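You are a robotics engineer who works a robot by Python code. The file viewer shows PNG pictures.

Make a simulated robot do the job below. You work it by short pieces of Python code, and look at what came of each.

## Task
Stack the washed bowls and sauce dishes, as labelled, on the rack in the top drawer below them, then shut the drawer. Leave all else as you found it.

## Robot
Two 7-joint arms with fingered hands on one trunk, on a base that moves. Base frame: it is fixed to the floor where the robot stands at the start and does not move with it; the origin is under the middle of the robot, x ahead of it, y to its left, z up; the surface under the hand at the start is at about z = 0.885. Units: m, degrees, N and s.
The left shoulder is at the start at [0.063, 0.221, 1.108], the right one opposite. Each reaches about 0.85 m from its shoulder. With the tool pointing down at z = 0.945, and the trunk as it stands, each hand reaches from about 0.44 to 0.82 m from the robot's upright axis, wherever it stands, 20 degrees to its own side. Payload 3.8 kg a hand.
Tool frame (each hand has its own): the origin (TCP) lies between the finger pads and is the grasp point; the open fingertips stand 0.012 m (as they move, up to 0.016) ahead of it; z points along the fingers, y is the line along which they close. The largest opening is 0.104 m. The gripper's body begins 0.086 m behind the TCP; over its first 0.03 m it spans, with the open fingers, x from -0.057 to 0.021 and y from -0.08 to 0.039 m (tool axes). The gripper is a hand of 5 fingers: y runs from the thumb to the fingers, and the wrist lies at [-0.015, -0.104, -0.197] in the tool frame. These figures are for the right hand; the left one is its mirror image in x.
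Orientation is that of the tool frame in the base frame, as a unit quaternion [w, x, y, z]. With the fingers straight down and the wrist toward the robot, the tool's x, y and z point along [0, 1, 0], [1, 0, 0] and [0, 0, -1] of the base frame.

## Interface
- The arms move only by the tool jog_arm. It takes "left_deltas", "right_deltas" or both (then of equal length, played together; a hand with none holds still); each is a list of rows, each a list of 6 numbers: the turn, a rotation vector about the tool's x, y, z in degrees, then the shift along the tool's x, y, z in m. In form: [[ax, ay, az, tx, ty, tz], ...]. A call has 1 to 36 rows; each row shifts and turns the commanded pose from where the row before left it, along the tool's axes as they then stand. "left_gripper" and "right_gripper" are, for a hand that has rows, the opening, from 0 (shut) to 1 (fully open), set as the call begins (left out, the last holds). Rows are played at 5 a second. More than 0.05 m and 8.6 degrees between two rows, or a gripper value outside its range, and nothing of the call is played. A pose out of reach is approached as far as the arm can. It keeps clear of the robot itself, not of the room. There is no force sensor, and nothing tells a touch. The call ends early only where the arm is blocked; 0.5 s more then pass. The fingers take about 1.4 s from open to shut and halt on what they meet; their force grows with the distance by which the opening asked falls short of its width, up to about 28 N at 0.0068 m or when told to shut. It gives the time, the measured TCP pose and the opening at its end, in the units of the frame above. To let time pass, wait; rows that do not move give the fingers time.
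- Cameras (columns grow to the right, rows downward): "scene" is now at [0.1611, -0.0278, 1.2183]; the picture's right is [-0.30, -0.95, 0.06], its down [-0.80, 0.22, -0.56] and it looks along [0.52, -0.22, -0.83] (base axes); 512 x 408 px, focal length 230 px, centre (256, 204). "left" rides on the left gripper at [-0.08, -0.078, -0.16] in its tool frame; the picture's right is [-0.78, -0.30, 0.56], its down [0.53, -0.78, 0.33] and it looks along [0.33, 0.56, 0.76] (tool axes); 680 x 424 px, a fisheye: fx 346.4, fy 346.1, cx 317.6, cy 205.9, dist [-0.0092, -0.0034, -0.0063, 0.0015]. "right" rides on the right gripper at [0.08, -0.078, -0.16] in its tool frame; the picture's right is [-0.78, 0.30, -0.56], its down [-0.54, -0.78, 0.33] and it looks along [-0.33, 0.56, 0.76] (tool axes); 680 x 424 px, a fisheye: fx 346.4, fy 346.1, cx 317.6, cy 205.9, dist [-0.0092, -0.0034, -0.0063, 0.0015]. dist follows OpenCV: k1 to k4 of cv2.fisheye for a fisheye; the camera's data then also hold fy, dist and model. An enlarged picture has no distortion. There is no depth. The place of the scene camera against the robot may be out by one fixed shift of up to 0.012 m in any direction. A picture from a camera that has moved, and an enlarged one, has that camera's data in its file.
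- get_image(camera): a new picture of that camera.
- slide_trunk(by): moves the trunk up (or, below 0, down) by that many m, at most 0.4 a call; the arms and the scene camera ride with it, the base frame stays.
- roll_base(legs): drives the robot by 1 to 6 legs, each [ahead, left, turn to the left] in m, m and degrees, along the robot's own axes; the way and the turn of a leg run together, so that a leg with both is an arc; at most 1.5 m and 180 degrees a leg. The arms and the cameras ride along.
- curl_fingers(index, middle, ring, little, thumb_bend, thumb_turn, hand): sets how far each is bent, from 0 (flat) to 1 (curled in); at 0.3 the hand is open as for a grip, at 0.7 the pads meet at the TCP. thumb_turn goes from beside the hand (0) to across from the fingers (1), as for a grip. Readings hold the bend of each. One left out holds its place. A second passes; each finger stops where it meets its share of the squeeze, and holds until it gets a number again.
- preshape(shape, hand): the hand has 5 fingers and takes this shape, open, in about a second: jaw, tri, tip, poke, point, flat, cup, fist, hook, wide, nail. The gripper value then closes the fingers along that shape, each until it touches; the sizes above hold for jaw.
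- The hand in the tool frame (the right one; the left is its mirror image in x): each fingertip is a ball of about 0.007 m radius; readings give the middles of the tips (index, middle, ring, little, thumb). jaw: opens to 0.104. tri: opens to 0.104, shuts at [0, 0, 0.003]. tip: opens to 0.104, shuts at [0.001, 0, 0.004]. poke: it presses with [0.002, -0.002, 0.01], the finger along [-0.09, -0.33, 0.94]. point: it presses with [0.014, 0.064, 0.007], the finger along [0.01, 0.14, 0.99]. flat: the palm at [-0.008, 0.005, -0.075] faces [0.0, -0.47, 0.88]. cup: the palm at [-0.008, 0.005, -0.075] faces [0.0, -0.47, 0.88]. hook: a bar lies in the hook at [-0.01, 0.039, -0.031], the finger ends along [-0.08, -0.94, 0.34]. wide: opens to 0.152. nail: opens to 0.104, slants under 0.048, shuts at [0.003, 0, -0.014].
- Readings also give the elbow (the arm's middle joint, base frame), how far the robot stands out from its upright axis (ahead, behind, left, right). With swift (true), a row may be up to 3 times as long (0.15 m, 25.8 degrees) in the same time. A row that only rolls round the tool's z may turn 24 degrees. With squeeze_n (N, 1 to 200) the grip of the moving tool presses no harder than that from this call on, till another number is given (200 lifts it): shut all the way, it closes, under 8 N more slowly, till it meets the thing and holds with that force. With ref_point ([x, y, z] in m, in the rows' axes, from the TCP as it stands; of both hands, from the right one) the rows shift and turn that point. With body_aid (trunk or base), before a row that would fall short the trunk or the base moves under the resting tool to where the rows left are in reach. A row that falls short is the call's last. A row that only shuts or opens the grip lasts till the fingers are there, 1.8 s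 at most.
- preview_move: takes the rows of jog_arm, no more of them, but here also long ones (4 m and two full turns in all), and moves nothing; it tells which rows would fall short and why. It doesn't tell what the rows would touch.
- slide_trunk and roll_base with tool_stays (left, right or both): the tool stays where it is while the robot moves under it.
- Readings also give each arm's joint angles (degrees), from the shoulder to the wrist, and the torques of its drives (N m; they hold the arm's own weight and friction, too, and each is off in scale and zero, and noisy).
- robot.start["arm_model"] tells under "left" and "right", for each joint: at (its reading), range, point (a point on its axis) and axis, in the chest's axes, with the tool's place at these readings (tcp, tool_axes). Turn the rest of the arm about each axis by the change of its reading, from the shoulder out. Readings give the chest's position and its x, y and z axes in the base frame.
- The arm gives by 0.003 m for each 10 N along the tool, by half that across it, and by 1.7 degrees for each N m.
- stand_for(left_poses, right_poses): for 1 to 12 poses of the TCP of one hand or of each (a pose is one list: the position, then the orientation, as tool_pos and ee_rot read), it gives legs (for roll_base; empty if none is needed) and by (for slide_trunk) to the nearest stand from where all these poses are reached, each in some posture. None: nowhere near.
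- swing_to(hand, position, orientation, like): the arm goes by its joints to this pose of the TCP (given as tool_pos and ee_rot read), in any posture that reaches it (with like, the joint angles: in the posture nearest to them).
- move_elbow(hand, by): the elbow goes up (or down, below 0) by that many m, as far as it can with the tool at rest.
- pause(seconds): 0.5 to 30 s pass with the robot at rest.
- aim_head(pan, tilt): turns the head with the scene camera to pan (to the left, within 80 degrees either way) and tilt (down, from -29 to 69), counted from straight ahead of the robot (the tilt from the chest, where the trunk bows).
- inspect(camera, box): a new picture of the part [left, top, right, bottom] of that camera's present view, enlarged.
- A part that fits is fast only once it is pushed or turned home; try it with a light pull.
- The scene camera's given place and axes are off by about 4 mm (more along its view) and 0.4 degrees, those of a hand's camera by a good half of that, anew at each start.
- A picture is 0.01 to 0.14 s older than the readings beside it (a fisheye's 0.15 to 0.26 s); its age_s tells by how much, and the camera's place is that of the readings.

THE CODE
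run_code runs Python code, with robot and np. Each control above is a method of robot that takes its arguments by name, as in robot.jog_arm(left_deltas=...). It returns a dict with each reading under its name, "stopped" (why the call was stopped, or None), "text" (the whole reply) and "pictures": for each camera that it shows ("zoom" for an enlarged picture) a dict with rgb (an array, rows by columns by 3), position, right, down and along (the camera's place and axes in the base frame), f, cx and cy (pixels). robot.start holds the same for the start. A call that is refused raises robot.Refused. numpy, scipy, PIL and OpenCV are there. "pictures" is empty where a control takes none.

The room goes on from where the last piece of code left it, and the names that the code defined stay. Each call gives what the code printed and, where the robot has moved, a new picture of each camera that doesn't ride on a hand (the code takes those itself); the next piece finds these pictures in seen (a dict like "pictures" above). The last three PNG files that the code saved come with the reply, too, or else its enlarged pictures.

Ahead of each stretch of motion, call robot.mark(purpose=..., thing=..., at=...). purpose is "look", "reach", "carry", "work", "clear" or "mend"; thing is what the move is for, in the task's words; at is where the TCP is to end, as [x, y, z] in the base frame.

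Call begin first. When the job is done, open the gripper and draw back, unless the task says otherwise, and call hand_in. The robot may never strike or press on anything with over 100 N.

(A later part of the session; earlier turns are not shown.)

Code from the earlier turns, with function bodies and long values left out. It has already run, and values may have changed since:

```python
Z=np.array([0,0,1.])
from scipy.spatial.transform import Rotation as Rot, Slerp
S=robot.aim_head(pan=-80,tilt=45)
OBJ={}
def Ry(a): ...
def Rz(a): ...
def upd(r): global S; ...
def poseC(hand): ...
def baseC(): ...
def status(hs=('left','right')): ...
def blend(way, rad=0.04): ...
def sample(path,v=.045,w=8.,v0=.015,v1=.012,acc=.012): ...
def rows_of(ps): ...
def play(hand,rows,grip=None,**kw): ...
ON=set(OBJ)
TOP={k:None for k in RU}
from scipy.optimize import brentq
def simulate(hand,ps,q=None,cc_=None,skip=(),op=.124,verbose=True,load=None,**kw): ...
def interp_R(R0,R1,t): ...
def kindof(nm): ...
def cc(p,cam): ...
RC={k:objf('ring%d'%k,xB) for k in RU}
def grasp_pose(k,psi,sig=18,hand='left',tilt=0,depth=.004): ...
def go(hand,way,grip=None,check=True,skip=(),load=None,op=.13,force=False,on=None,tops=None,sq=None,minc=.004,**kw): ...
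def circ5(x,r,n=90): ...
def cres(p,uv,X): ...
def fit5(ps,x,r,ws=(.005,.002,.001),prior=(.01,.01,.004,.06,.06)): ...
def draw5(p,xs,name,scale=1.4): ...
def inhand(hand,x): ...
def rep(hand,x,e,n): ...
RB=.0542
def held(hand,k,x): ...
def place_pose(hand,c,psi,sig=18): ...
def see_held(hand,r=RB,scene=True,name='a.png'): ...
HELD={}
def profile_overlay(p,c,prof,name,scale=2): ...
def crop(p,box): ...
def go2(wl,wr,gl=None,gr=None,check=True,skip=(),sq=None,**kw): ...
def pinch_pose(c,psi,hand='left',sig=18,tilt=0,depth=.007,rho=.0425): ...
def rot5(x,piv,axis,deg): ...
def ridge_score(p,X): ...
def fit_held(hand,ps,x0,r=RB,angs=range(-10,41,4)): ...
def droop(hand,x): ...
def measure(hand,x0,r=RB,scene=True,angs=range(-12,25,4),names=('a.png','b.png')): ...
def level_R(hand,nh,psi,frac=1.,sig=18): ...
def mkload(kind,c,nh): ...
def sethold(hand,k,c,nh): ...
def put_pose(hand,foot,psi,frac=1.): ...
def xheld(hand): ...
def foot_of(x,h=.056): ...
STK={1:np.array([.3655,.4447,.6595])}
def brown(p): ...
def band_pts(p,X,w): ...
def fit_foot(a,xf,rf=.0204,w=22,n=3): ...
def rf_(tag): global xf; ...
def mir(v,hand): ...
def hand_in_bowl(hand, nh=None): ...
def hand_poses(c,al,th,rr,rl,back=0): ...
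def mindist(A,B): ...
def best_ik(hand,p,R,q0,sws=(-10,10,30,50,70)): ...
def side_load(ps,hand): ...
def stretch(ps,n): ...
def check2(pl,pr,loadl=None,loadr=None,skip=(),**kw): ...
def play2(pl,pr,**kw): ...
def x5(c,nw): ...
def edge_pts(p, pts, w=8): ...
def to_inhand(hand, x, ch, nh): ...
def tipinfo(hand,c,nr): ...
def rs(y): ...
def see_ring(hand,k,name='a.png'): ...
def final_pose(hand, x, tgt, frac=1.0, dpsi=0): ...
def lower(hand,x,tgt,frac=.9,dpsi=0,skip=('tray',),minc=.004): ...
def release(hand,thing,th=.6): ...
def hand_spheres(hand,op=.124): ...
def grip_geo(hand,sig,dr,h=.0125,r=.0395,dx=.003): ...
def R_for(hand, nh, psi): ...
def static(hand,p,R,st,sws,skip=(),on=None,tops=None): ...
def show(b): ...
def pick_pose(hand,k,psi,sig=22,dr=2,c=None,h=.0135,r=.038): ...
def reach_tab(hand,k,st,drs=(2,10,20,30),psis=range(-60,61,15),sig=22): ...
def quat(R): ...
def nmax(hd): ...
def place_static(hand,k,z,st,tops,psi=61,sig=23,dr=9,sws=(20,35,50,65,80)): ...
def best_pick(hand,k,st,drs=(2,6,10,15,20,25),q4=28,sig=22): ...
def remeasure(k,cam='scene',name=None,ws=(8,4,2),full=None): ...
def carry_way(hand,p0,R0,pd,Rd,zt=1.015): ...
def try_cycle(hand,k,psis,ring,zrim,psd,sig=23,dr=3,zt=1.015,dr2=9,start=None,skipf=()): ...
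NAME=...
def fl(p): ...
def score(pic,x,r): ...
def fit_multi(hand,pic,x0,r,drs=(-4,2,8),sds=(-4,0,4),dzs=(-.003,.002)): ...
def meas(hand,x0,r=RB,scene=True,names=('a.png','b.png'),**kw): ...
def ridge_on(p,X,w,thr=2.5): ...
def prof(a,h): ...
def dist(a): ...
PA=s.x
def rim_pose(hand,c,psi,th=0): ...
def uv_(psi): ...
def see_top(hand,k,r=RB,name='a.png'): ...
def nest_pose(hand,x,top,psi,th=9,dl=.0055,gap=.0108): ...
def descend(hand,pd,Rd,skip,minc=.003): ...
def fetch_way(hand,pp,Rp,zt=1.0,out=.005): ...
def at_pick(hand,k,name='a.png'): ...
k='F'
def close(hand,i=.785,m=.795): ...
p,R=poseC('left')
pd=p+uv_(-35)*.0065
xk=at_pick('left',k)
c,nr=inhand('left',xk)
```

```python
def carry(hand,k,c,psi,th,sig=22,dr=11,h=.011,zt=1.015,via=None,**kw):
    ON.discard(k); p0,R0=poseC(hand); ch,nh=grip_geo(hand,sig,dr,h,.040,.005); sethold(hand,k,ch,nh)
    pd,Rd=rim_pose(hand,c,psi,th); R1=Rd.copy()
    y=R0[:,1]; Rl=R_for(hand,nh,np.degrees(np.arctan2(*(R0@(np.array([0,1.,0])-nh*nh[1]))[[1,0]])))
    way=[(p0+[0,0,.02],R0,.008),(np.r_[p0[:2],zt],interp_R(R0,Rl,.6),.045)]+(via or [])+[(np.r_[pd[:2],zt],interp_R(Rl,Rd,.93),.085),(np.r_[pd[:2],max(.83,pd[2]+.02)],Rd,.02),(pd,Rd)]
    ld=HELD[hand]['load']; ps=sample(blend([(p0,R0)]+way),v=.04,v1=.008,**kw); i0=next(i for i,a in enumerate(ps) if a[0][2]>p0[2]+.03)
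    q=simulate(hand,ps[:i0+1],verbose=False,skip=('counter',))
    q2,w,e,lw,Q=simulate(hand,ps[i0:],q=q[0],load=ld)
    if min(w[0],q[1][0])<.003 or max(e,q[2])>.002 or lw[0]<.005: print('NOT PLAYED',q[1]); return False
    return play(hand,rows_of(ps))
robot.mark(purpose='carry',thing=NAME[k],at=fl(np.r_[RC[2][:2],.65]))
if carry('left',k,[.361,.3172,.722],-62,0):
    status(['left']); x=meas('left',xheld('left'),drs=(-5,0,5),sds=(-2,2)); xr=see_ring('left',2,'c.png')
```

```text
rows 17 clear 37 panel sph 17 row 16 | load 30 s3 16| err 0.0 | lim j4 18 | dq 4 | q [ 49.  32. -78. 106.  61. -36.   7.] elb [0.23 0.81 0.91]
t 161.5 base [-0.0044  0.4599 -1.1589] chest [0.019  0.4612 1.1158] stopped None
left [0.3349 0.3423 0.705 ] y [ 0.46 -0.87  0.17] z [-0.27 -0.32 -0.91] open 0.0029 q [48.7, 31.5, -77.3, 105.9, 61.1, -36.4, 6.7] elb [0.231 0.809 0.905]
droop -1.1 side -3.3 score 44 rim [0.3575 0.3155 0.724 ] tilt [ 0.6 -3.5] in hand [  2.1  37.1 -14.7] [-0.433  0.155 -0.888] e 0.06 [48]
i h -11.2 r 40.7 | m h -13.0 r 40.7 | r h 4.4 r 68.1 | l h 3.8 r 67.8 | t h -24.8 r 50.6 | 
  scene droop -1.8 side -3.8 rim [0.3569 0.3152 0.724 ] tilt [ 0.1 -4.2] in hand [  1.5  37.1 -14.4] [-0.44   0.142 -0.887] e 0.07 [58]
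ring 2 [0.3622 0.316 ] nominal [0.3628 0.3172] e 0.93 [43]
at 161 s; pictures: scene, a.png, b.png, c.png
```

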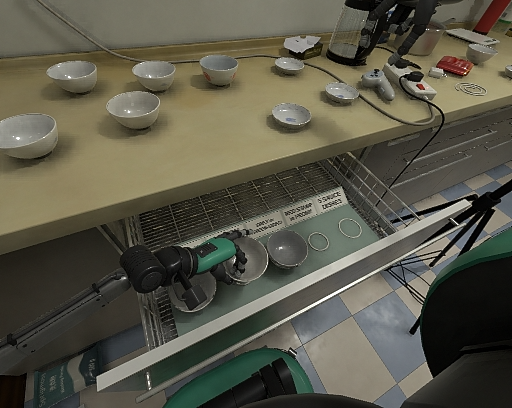

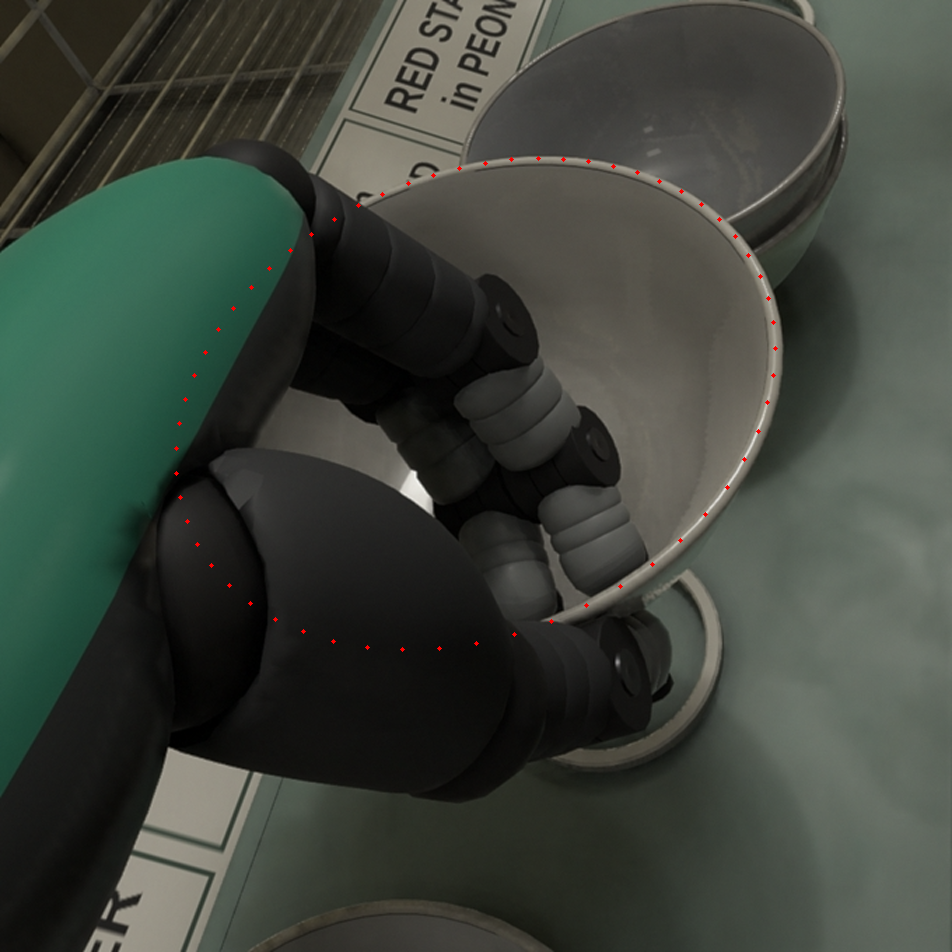

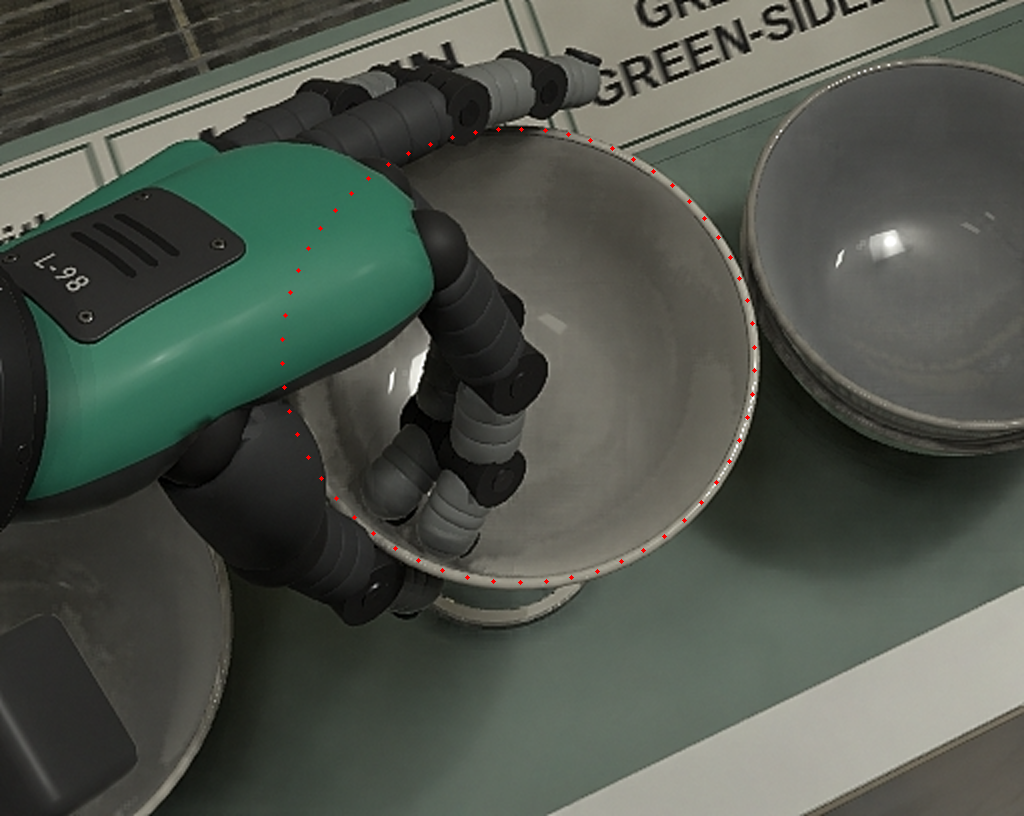

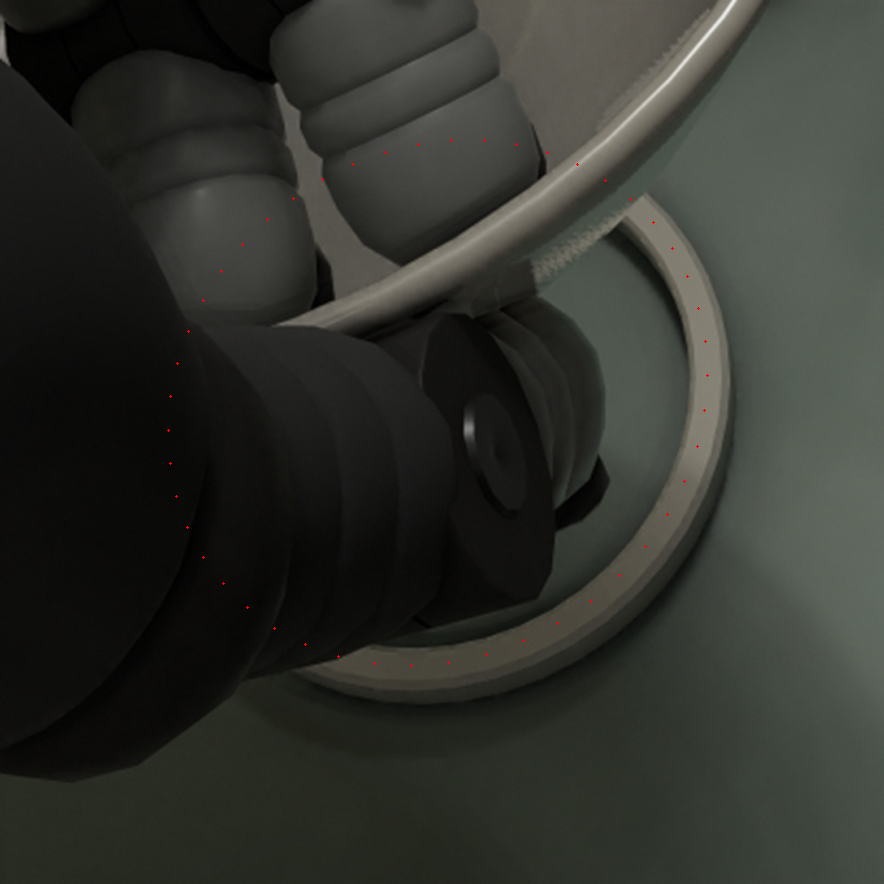

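```python
if lower('left',x,[.3622,.3162,.6035],.95,0,minc=.002):
    x=meas('left',xheld('left'),drs=(-2,2),sds=(0,)); f=foot_of(x); print('foot',f)
    if np.linalg.norm(f[:2]-xr[:2])<.004 and f[2]<.6085 and np.degrees(np.hypot(*x[3:]))<2.5:
        release('left',NAME[k],th=.55); x=meas('left',x,drs=(-2,2),sds=(0,)); print('foot',foot_of(x))
```

```text
rows 5 clear 4 s1 sph 26 row 4 | load 9000 None None| err 0.1 | lim j4 38 | dq 4 | q [ 47.  28. -80.  93.  73. -30.  -8.] elb [0.23 0.79 0.89]
asked [0.3383 0.3428 0.6416] is [0.3365 0.3432 0.6405] [7.69, -0.89, 5.4, 2.93, 0.19, 1.04, -0.22] [0.76, 0.77, 0.0, 0.01, 0.68, 1.0]
droop 0.2 side -0.1 score 46 rim [0.362  0.32   0.6613] tilt [0.2 0. ] in hand [  3.5  35.4 -18.8] [-0.436  0.163 -0.885] e 0.04 [49]
i h -13.3 r 40.4 | m h -16.1 r 38.2 | r h 1.9 r 68.5 | l h 1.1 r 66.6 | t h -27.9 r 49.0 | 
  scene droop -2.4 side -0.0 rim [0.3607 0.317  0.6605] tilt [-2.1 -1.1] in hand [  1.7  37.4 -16.6] [-0.437  0.118 -0.892] e 0.10 [57]
foot [0.362  0.3202 0.6053]
at 163 s; pictures: scene, a.png, b.png
```

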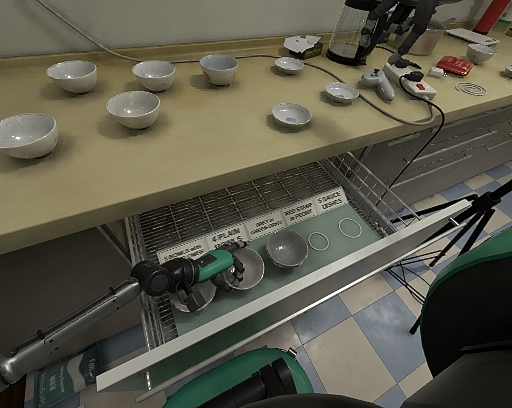

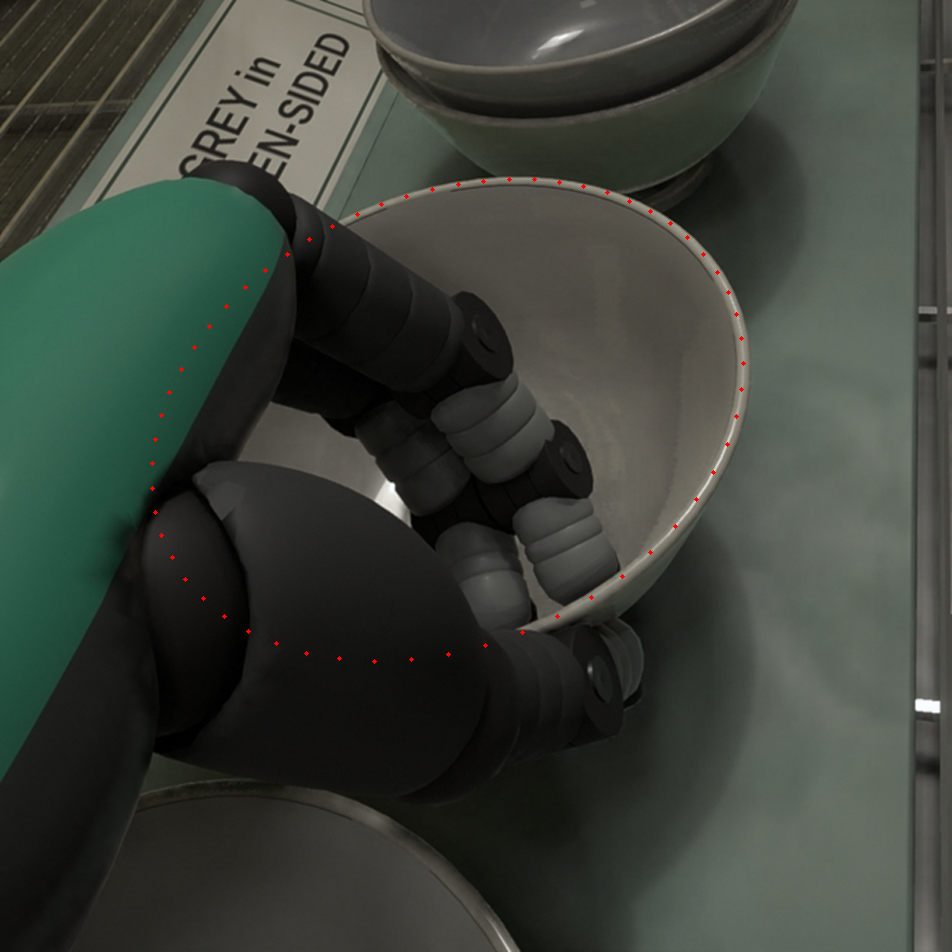

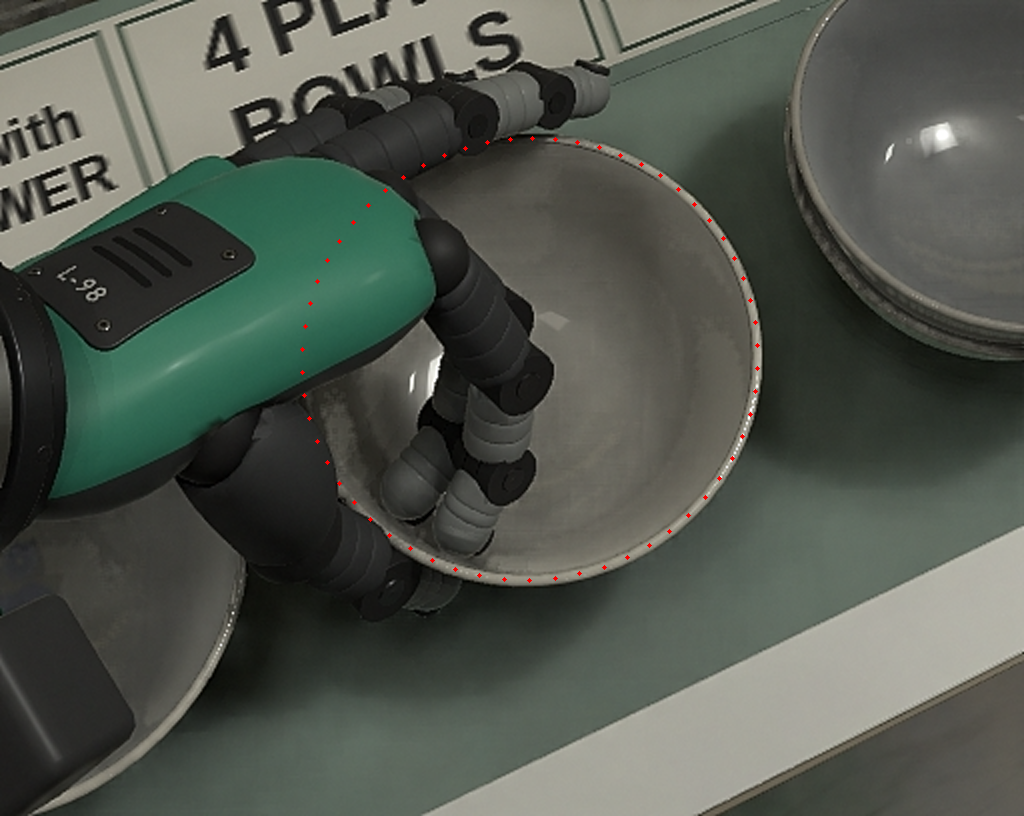

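```python
release('left',NAME[k],th=.55); x=meas('left',x,drs=(-2,2),sds=(0,)); print('foot',foot_of(x))
```

```text
163.9 [0.73, 0.74, 0.0, 0.01, 0.48, 1.0] [[-7.0, -1.0, -0.0], [10.0, 0.0, -4.0], [0.0, -28.0, 3.0]] [0.3376 0.3436 0.6403]
droop 0.0 side 0.2 score 48 rim [0.3609 0.3174 0.6624] tilt [-0.1  0.2] in hand [  0.1  37.2 -18.2] [-0.427  0.16  -0.89 ] e 0.04 [50]
i h -19.2 r 37.9 | m h -22.8 r 33.9 | r h 0.8 r 68.6 | l h 0.3 r 68.3 | t h -29.5 r 62.4 | 
  scene droop -0.4 side 0.2 rim [0.3602 0.3169 0.6629] tilt [-0.4 -0. ] in hand [ -0.9  37.3 -18.3] [-0.428  0.152 -0.891] e 0.08 [59]
foot [0.3607 0.3174 0.6064]
at 164 s; pictures: scene, a.png, b.png
```

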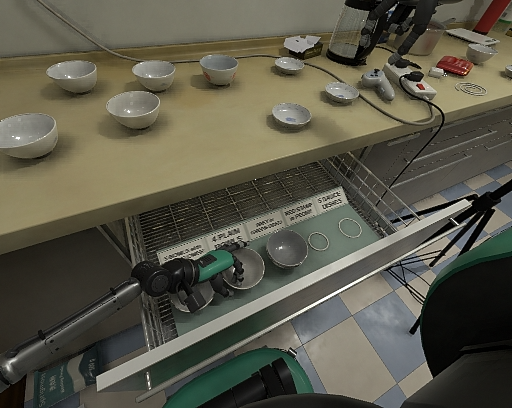

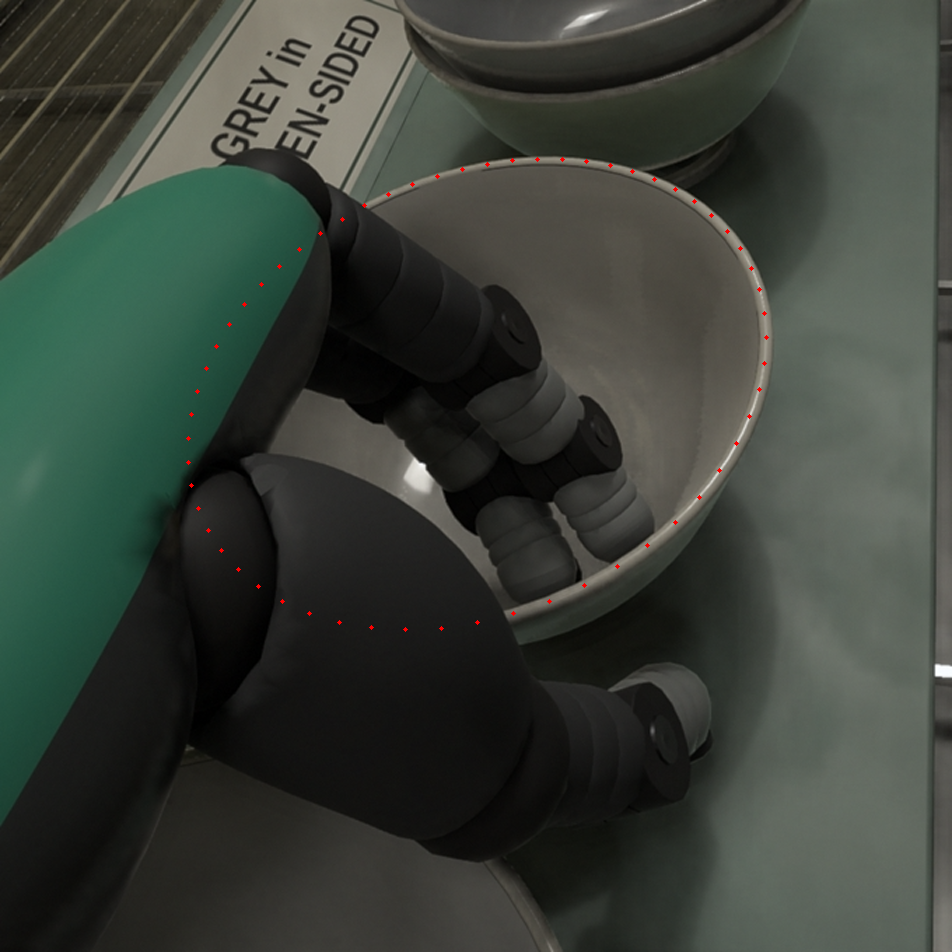

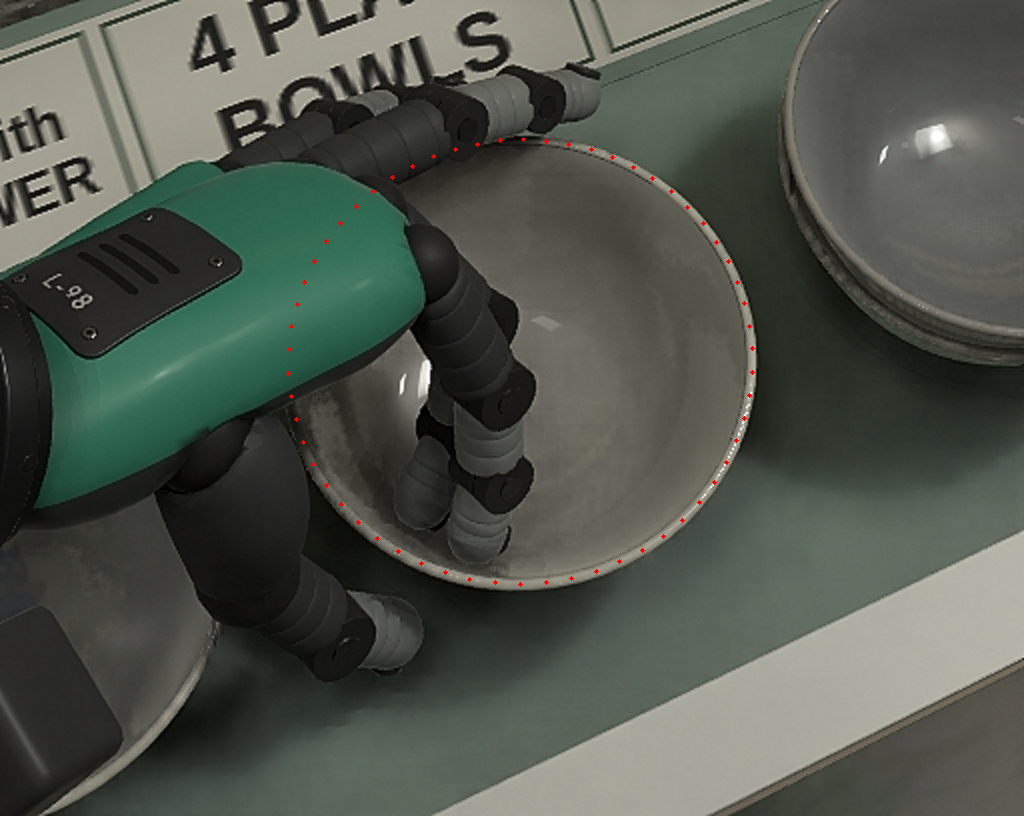

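```python
TOP[2]=.662; STK[2]=np.array([.3607,.3172,.662]); HELD.pop('left',None)
def nest_nom(hand,top,psi,sig=22,dr=11,th=9,dl=.0055):
    ch,nh=grip_geo(hand,sig,dr,.011,.040,.004); R=Rz(psi)@Ry(th)@R_for(hand,nh,0); p=np.r_[top[:2],0]+uv_(psi)*dl-R@ch
    p[2]+=top[2]+.0108-(p+R@np.array([0,-.015,.0045]))[2]; return p,R
st=baseC()
for u0 in (.46,.56):
  for z in (.661,.674):
    for sig,dr in ((18,10),(22,11),(22,15)):
        print(u0,z,sig,dr,' | '.join('%d: '%psi+show(static('left',*nest_nom('left',np.r_[.364,.4447,z],psi,sig,dr),(-.005,u0,0),(20,35,50,65),skip=('tray','s1'),on=[],tops={2:.70})) for psi in (-50,-58,-66,-74)))
```

```text
0.46 0.661 18 10 -50: 17 sideL/19 mg27 sw20 | -58: 17 sideL/19 mg31 sw20 | -66: 17 sideL/19 mg35 sw20 | -74: 16 sideL/26 mg32 sw20
0.46 0.661 22 11 -50: 11 sideL/19 mg29 sw20 | -58: 11 sideL/19 mg33 sw20 | -66: 12 sideL/19 mg36 sw20 | -74: 15 sideL/19 mg30 sw20
0.46 0.661 22 15 -50: 7 sideL/19 mg29 sw65 | -58: 7 sideL/19 mg33 sw65 | -66: 8 sideL/19 mg37 sw65 | -74: 10 sideL/19 mg32 sw20
0.46 0.674 18 10 -50: 26 sideL/19 mg25 sw20 | -58: 23 sideL/26 mg29 sw20 | -66: 19 sideL/26 mg33 sw20 | -74: 16 sideL/26 mg30 sw20
0.46 0.674 22 11 -50: 21 sideL/19 mg27 sw20 | -58: 21 sideL/19 mg31 sw20 | -66: 18 sideL/26 mg34 sw20 | -74: 15 sideL/26 mg29 sw20
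0.46 0.674 22 15 -50: 18 sideL/19 mg27 sw65 | -58: 18 sideL/19 mg31 sw65 | -66: 16 sideL/26 mg35 sw20 | -74: 13 sideL/26 mg31 sw20
0.56 0.661 18 10 -50: 17 sideL/19 mg36 sw20 | -58: 17 sideL/19 mg37 sw20 | -66: 17 sideL/19 mg36 sw20 | -74: 16 sideL/26 mg34 sw20
0.56 0.661 22 11 -50: 11 sideL/19 mg37 sw20 | -58: 11 sideL/19 mg37 sw20 | -66: 12 sideL/19 mg35 sw20 | -74: 15 sideL/19 mg33 sw20
0.56 0.661 22 15 -50: 7 sideL/19 mg36 sw20 | -58: 7 sideL/19 mg38 sw20 | -66: 8 sideL/19 mg36 sw20 | -74: 10 sideL/19 mg34 sw20
0.56 0.674 18 10 -50: 26 sideL/19 mg34 sw20 | -58: 23 sideL/26 mg37 sw20 | -66: 19 sideL/26 mg36 sw20 | -74: 16 sideL/26 mg34 sw20
0.56 0.674 22 11 -50: 21 sideL/19 mg35 sw20 | -58: 21 sideL/19 mg37 sw20 | -66: 18 sideL/26 mg35 sw20 | -74: 15 sideL/26 mg33 sw20
0.56 0.674 22 15 -50: 18 sideL/19 mg34 sw65 | -58: 18 sideL/19 mg38 sw65 | -66: 16 sideL/26 mg36 sw20 | -74: 13 sideL/26 mg34 sw20
at 164 s; pictures: none, as the robot has not moved
```

```python
def fetch_way(hand,pp,Rp,zt=1.0,out=.005,dz1=.012,via=None):
    p0,R0=poseC(hand); w=[]
    if p0[2]<.8:
        y=R0[:,1].copy(); y[2]=0
        w=[(p0-y*out+[0,0,dz1],R0,.006),(np.r_[p0[:2]-y[:2]*out,.80],R0,.02),(np.r_[p0[:2]+[.01,0],zt],interp_R(R0,Rp,.1),.08)]
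    return w+(via or [])+[(np.r_[pp[:2],zt],Rp,.035),(pp,Rp)]
def grab(hand,k,psi,ring,sig=20,dr=3,h=.012,r=.0355,**kw):
    pp,Rp=pick_pose(hand,k,psi,sig,dr,h=h,r=r); want=Rp.T@(OBJ[k][:3]-pp)
    robot.mark(purpose='reach',thing=NAME[k],at=fl(pp))
    if not go(hand,fetch_way(hand,pp,Rp,**kw),skip=(k,'tray','s%d'%ring),v1=.006,minc=.002): return None
    status([hand]); xk=at_pick(hand,k); c,nr=inhand(hand,xk); d=c-want; print('off',(d*1000).round(1),'tilt',np.degrees(xk[3:]).round(1))
    if abs(d[1])<.0035 and abs(d[0])<.006 and abs(d[2])<.004 and np.degrees(np.hypot(*xk[3:]))<2: close(hand)
    else: print('NOT CLOSED')
    return xk
k='Wm'; OBJ[k][:2]=[.7055,.4405]
xk=grab('left',k,-35,2,dz1=.022)
```

```text
rows 21 clear 7 s1 sph 27 row 0 | load 9000 None None| err 0.1 | lim j4 21 | dq 11 | q [ 85.  17. -59.  56.  82. -62.   1.] elb [0.34 0.74 1.04]
t 168.6 base [-0.0044  0.4599 -1.1589] chest [0.018  0.4607 1.1164] stopped None
left [0.6758 0.4529 0.92  ] y [ 0.82 -0.57  0.05] z [-0.16 -0.3  -0.94] open 0.0129 q [84.2, 16.8, -58.6, 55.5, 81.1, -62.4, 1.1] elb [0.344 0.738 1.042]
Wm seen [0.7063 0.4399 0.9406] d [ 0.8 -0.6 -0.4] e 0.05 [54] in hand [ -0.1  33.4 -20.2]
i h -17.7 r 35.9 | m h -20.1 r 33.3 | r h -5.3 r 71.7 | l h -1.0 r 70.2 | t h -24.3 r 61.5 | 
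off [-0.1  1.3 -1.3] tilt [-0.2 -0.6]
169.8 [0.75, 0.77, 0.0, 0.01, 0.68, 1.0] [[-5.4, -2.0, -3.7], [10.1, -2.6, -12.8], [1.7, -14.9, 4.5]]
at 170 s; pictures: scene, a.png
```

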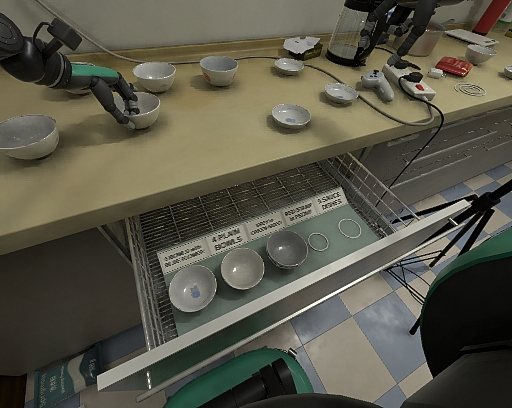

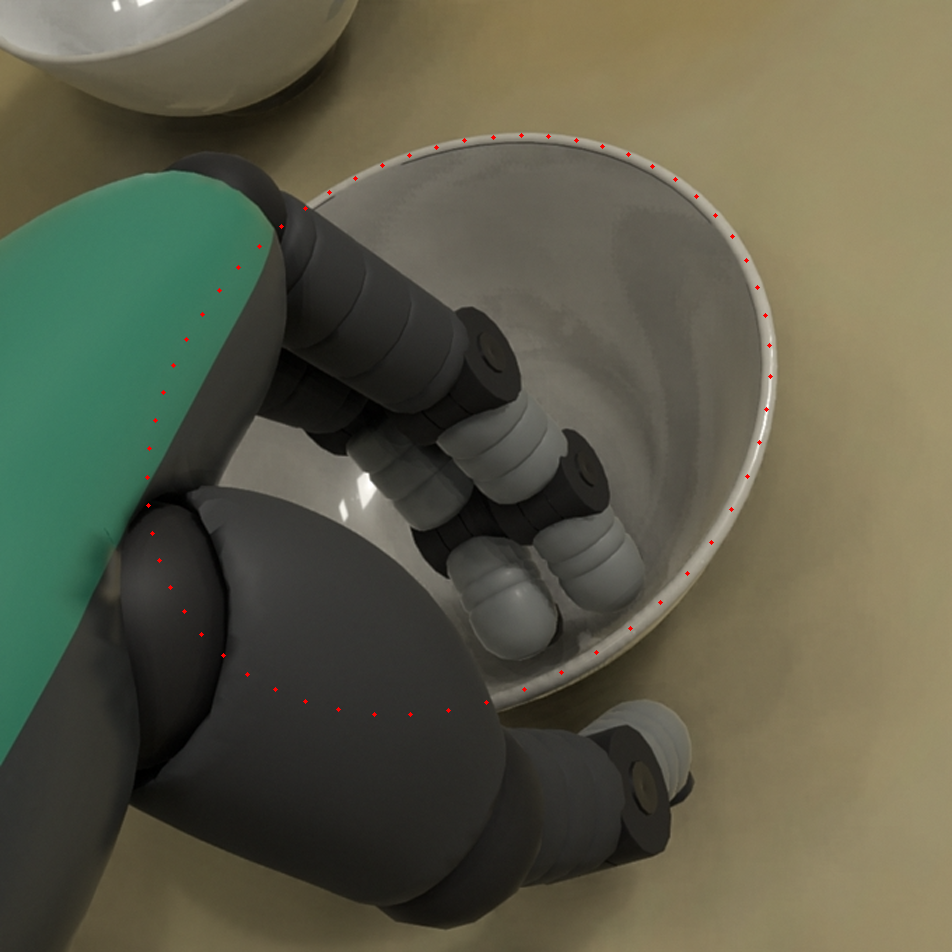

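```python
def over(hand,k,ring,psi,sig=20,dr=11,th=8,dz=.073,**kw):
    robot.mark(purpose='carry',thing=NAME[k],at=fl(STK[ring][:3]+[0,0,.016]))
    if not carry(hand,k,STK[ring][:3]+uv_(psi)*.004+[0,0,dz],psi,th,sig,dr,**kw): return None,None
    status([hand]); x=meas(hand,xheld(hand),drs=(-5,0,5),sds=(-2,2)); xt=see_top(hand,ring,name='c.png'); return x,xt
x,xt=over('left',k,2,-63)
```

```text
rows 19 clear 45 counter sph 38 row 13 | load 13 s2 18| err 0.1 | lim j4 23 | dq 9 | q [ 57.  29. -81. 107.  60. -45.  16.] elb [0.26 0.79 0.93]
t 174.3 base [-0.0044  0.4599 -1.1589] chest [0.0176 0.462  1.1149] stopped None
left [0.3359 0.3426 0.7226] y [ 0.45 -0.89  0.04] z [-0.3  -0.19 -0.93] open 0.0024 q [57.6, 29.0, -81.4, 107.1, 60.3, -45.3, 16.6] elb [0.264 0.795 0.925]
droop 11.1 side 0.1 score 39 rim [0.3628 0.3188 0.738 ] tilt [9.8 5.1] in hand [  7.2  33.9 -17.8] [-0.344  0.23  -0.911] e 0.06 [44]
i h -16.1 r 35.8 | m h -14.8 r 34.5 | r h 11.4 r 67.6 | l h 11.3 r 64.2 | t h -30.0 r 44.7 | 
  scene droop 11.5 side -0.2 rim [0.3569 0.3171 0.7479] tilt [10.4  5. ] in hand [ -1.8  33.2 -25. ] [-0.349  0.237 -0.907] e 0.10 [56]
top of 2 [0.3623 0.3209 0.662 ] was [0.3607 0.3172 0.662 ] e 0.07 [33]
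at 174 s; pictures: scene, a.png, b.png, c.png
```

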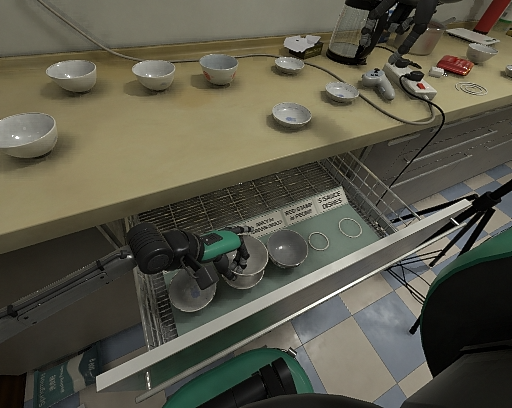

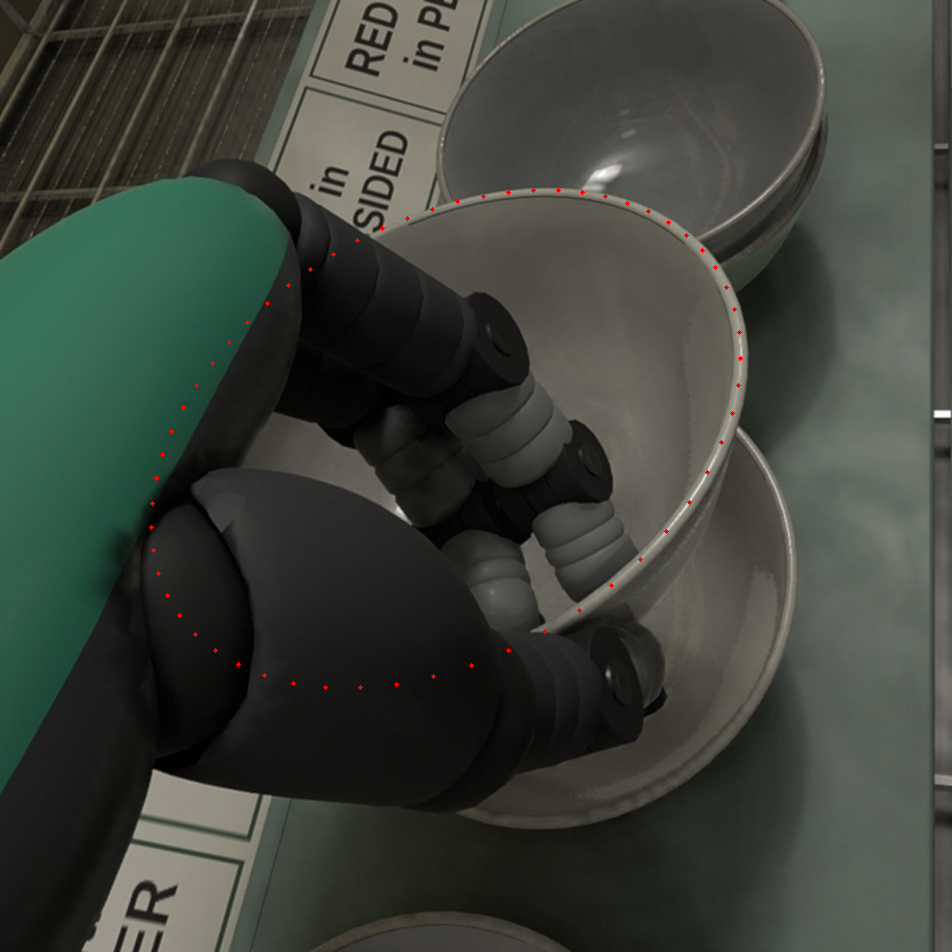

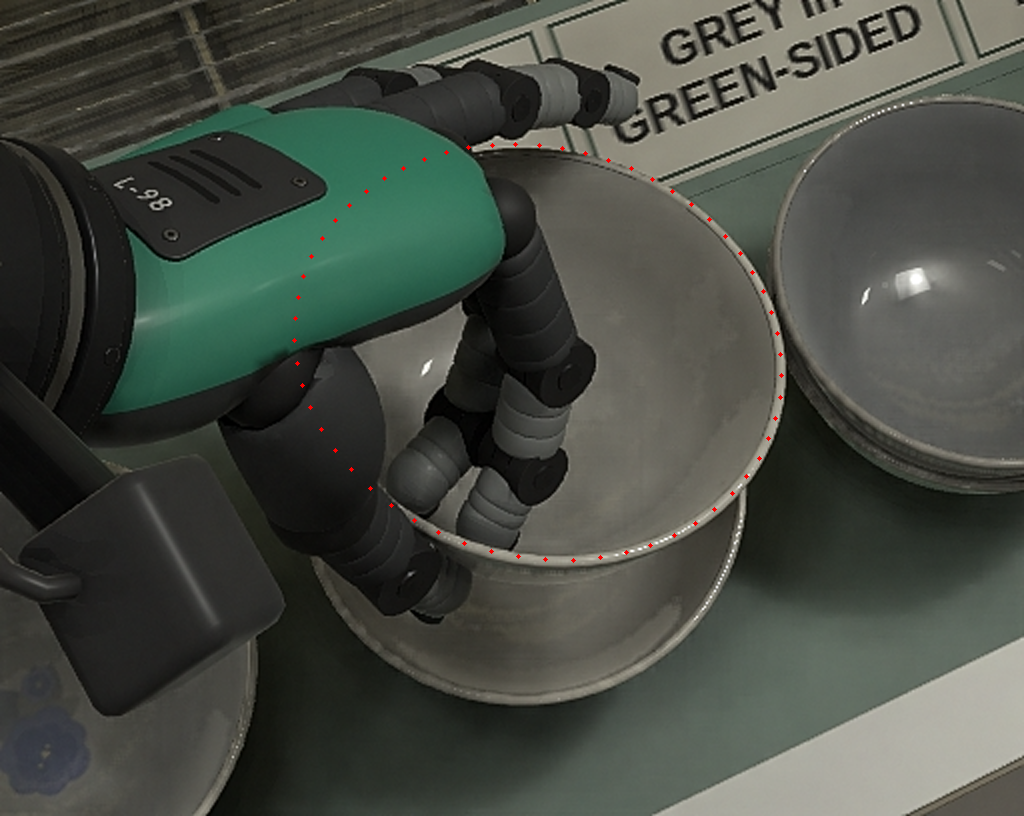

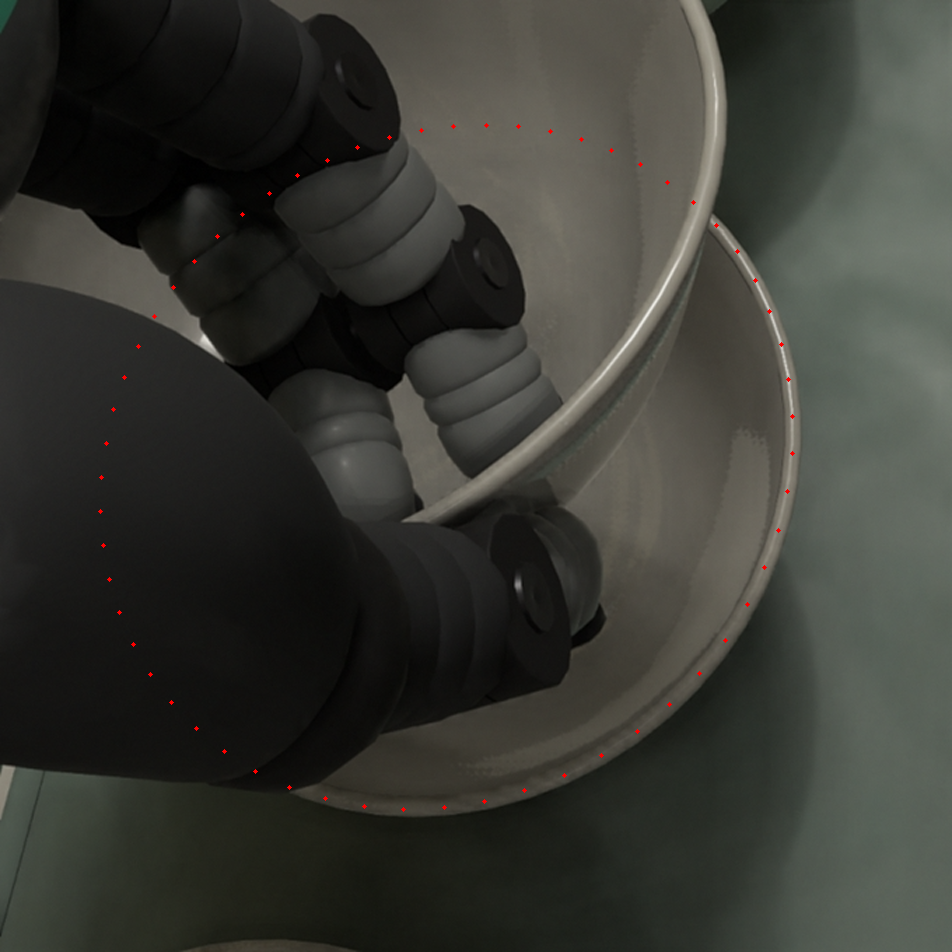

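```python
def snap(hand,x,want=.0048):
    # slide the fit along the camera's ray until the thumb tip lies on the outer wall
    p,R=poseC(hand); cam=p+R@mir([-.08,-.078,-.16],hand); d=x[:3]-cam; d/=np.linalg.norm(d); nw=Rot.from_rotvec([x[3],x[4],0]).apply(Z); T=p+R@np.array(S[hand+'_fingertips'][4])
    def g(t):
        v=T-x[:3]-d*t; h=v@nw; return (np.linalg.norm(v-h*nw)-prof(PA,h))*.92-want
    t=np.clip(brentq(g,-.02,.02),-.005,.005)*.8; y=x.copy(); y[:3]+=d*t; print('snap %.1f'%(t*1000),end=' '); tipinfo(hand,*inhand(hand,y)); return y
def nest(hand,k,ring,x,xt,psi,th=10,rel=.52,auto=True,dl=None,gap=.0113):
    top=np.r_[xt[:2]*.6+STK[ring][:2]*.4,STK[ring][2]]; x=snap(hand,x)
    p,R=nest_pose(hand,x,top,psi,th,0,gap); zc=(p+R@HELD[hand]['c'])[2]-top[2]; t=np.radians(th)
    if dl is None: dl=brentq(lambda d:(.0527-d)*np.cos(t)+zc*np.sin(t)-prof(PA,(.0527-d)*np.sin(t)-zc*np.cos(t)),-.01,.03)-.0025
    print('far shift %.1f'%(dl*1000)); pd,Rd=p+uv_(psi)*dl,R
    if not descend(hand,pd,Rd,('s%d'%ring,'tray'),.002): return None
    e=poseC(hand)[0]-pd
    if auto and np.linalg.norm(e[:2])<.004 and abs(e[2])<.0025:
        release(hand,NAME[k],th=rel); return settle(hand,ring,top)
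    print('NOT RELEASED'); return None
def settle(hand,ring,top,gap=.013,r=RB):
    x=meas(hand,np.r_[top[:2],top[2]+gap,0,0],r=r,drs=(-4,2,8),sds=(-3,3),dzs=(0,)); STK[ring]=x[:3].copy(); TOP[ring]=x[2]; HELD.pop(hand,None); return x
x=nest('left',k,2,x,xt,-63,11)
```

```text
snap 4.0 i h -13.5 r 38.6 | m h -12.2 r 37.5 | r h 14.1 r 64.6 | l h 14.0 r 61.9 | t h -27.3 r 47.7 | 
rim will be 29.5 above
far shift 7.6
  rows 4 clear 27 s1 sph 28 row 3 | load 9000 None None| err 0.1 | lim j4 37 | dq 2 | q [ 55.  27. -83. 100.  60. -41.  12.] elb [0.26 0.78 0.91]
asked [0.3367 0.3382 0.6792] is [0.3366 0.338  0.6795] [8.49, -2.2, 6.43, 3.62, 0.1, 1.23, -0.04] [0.75, 0.77, 0.0, 0.01, 0.69, 1.0]
176.9 [0.73, 0.74, 0.0, 0.01, 0.48, 1.0] [[-6.0, 0.0, -2.0], [10.0, -0.0, -3.0], [-0.0, -32.0, 4.0]] [0.3363 0.3381 0.6793]
droop 1.0 side 1.6 score 42 rim [0.3615 0.3159 0.6716] tilt [0.1 1.8] in hand [14.7 31.   4. ] [-0.329  0.057 -0.943] e 0.04 [45]
i h 10.6 r 35.9 | m h 6.6 r 31.8 | r h 24.3 r 70.0 | l h 28.5 r 66.1 | t h 1.7 r 65.2 | 
  scene droop 1.0 side 0.6 rim [0.3613 0.3156 0.6725] tilt [0.6 1. ] in hand [14.  31.2  3.3] [-0.345  0.057 -0.937] e 0.10 [57]
at 177 s; pictures: scene, a.png, b.png
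```

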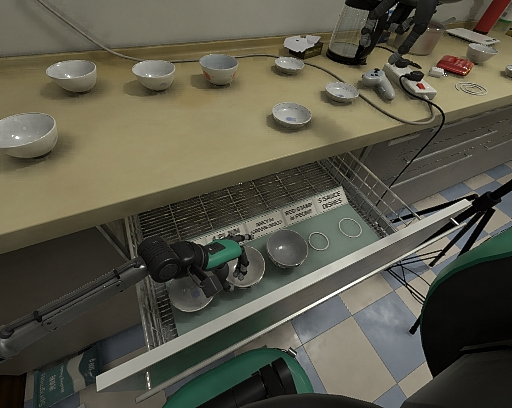

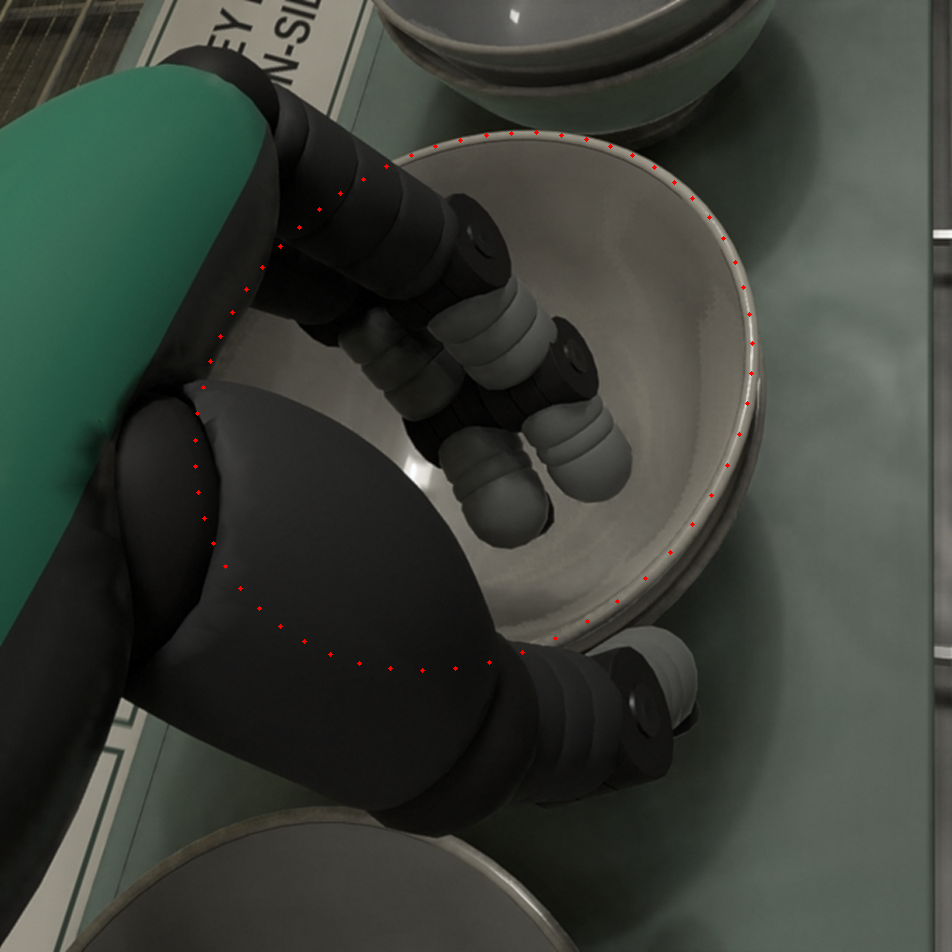

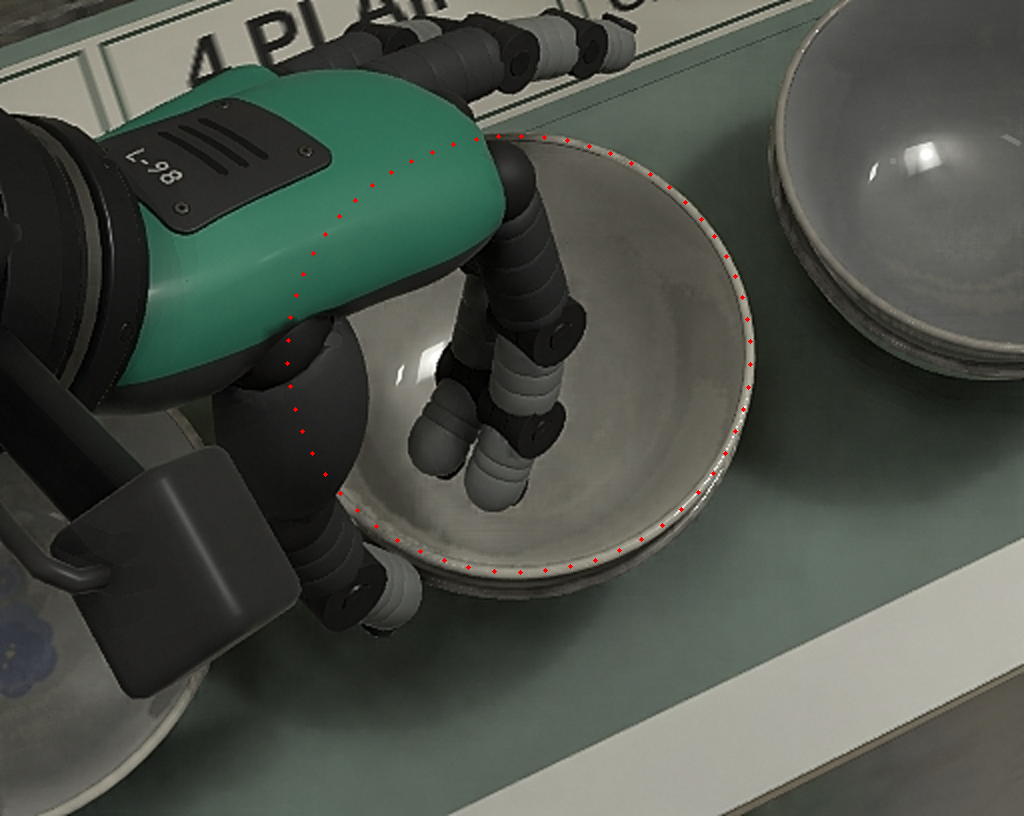

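```python
STK[2]=np.array([.3614,.3162,.6725]); TOP[2]=.6725
def try_cycle(hand,k,psis,ring,psd,sig=20,dr=3,h=.009,r=.037,zt=1.015):
    for psi in psis:
        pp,Rp=pick_pose(hand,k,psi,sig,dr,h=h,r=r); ps=sample(blend([poseC(hand)]+fetch_way(hand,pp,Rp)))
        print(k,psi,'fetch',end=''); q,*_=simulate(hand,ps[2:],skip=(k,'tray','counter'),q=simulate(hand,ps[:3],verbose=False)[0])
        pd,Rd=nest_nom(hand,STK[ring],psd,sig,13,10); ps=sample(blend([(pp,Rp)]+carry_way(hand,pp,Rp,pd,Rd,zt)),v=.04)
        print('       carry',end=''); simulate(hand,ps[2:],q=simulate(hand,ps[:3],q=q,verbose=False)[0],skip=(k,'tray','s%d'%ring))
try_cycle('left','W2',(-30,-15,0),2,-63)
```

```text
W2 -30 fetch  rows 22 clear 39 dL sph 27 row 21 | load 9000 None None| err 4.0 | lim j4 13 | dq 21 | q [ 94.  30. -45.  15.  90. -80. -44.] elb [0.33 0.81 1.1 ]
       carry  rows 25 clear 29 s1 sph 28 row 24 | load 9000 None None| err 5.4 | lim j4 13 | dq 23 | q [ 50.  26. -77. 102.  58. -46.  10.] elb [0.24 0.78 0.9 ]
W2 -15 fetch  rows 22 clear 41 dL sph 27 row 21 | load 9000 None None| err 0.1 | lim j4 23 | dq 11 | q [ 80.  45. -47.  51.  89. -68. -13.] elb [0.28 0.87 1.05]
       carry  rows 25 clear 29 s1 sph 28 row 24 | load 9000 None None| err 0.0 | lim j4 23 | dq 11 | q [ 55.  27. -83. 102.  60. -42.  13.] elb [0.26 0.78 0.92]
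W2 0 fetch  rows 22 clear 47 dL sph 27 row 21 | load 9000 None None| err 0.2 | lim j4 23 | dq 9 | q [ 76.  51. -49.  67.  78. -60.  14.] elb [0.26 0.89 1.04]
       carry  rows 25 clear 29 s1 sph 28 row 24 | load 9000 None None| err 0.0 | lim j4 23 | dq 8 | q [ 55.  27. -82. 102.  60. -42.  13.] elb [0.26 0.78 0.91]
at 177 s; pictures: none, as the robot has not moved
```

```python
k='W2'; xk=grab('left',k,-8,2,h=.009,r=.0365,out=.002)
```

```text
rows 25 clear 27 counter sph 28 row 24 | load 9000 None None| err 0.1 | lim j4 23 | dq 9 | q [ 77.  48. -47.  59.  84. -63.  -1.] elb [0.27 0.88 1.04]
t 182.3 base [-0.0044  0.4599 -1.1589] chest [0.0177 0.4622 1.115 ] stopped None
left [0.6958 0.7865 0.9266] y [ 0.99 -0.14  0.05] z [ 0.   -0.34 -0.94] open 0.0178 q [77.8, 47.5, -47.4, 59.0, 84.1, -63.3, -0.8] elb [0.271 0.877 1.046]
W2 seen [0.7258 0.788  0.942 ] d [-0.4 -1.3  1. ] e 0.14 [57] in hand [  0.8  30.2 -14.9]
i h -12.8 r 32.1 | m h -16.2 r 29.9 | r h 0.7 r 74.8 | l h 3.6 r 72.8 | t h -20.5 r 62.0 | 
off [-0.1 -2.7  1.2] tilt [2.4 0.1]
NOT CLOSED
at 182 s; pictures: scene, a.png
```

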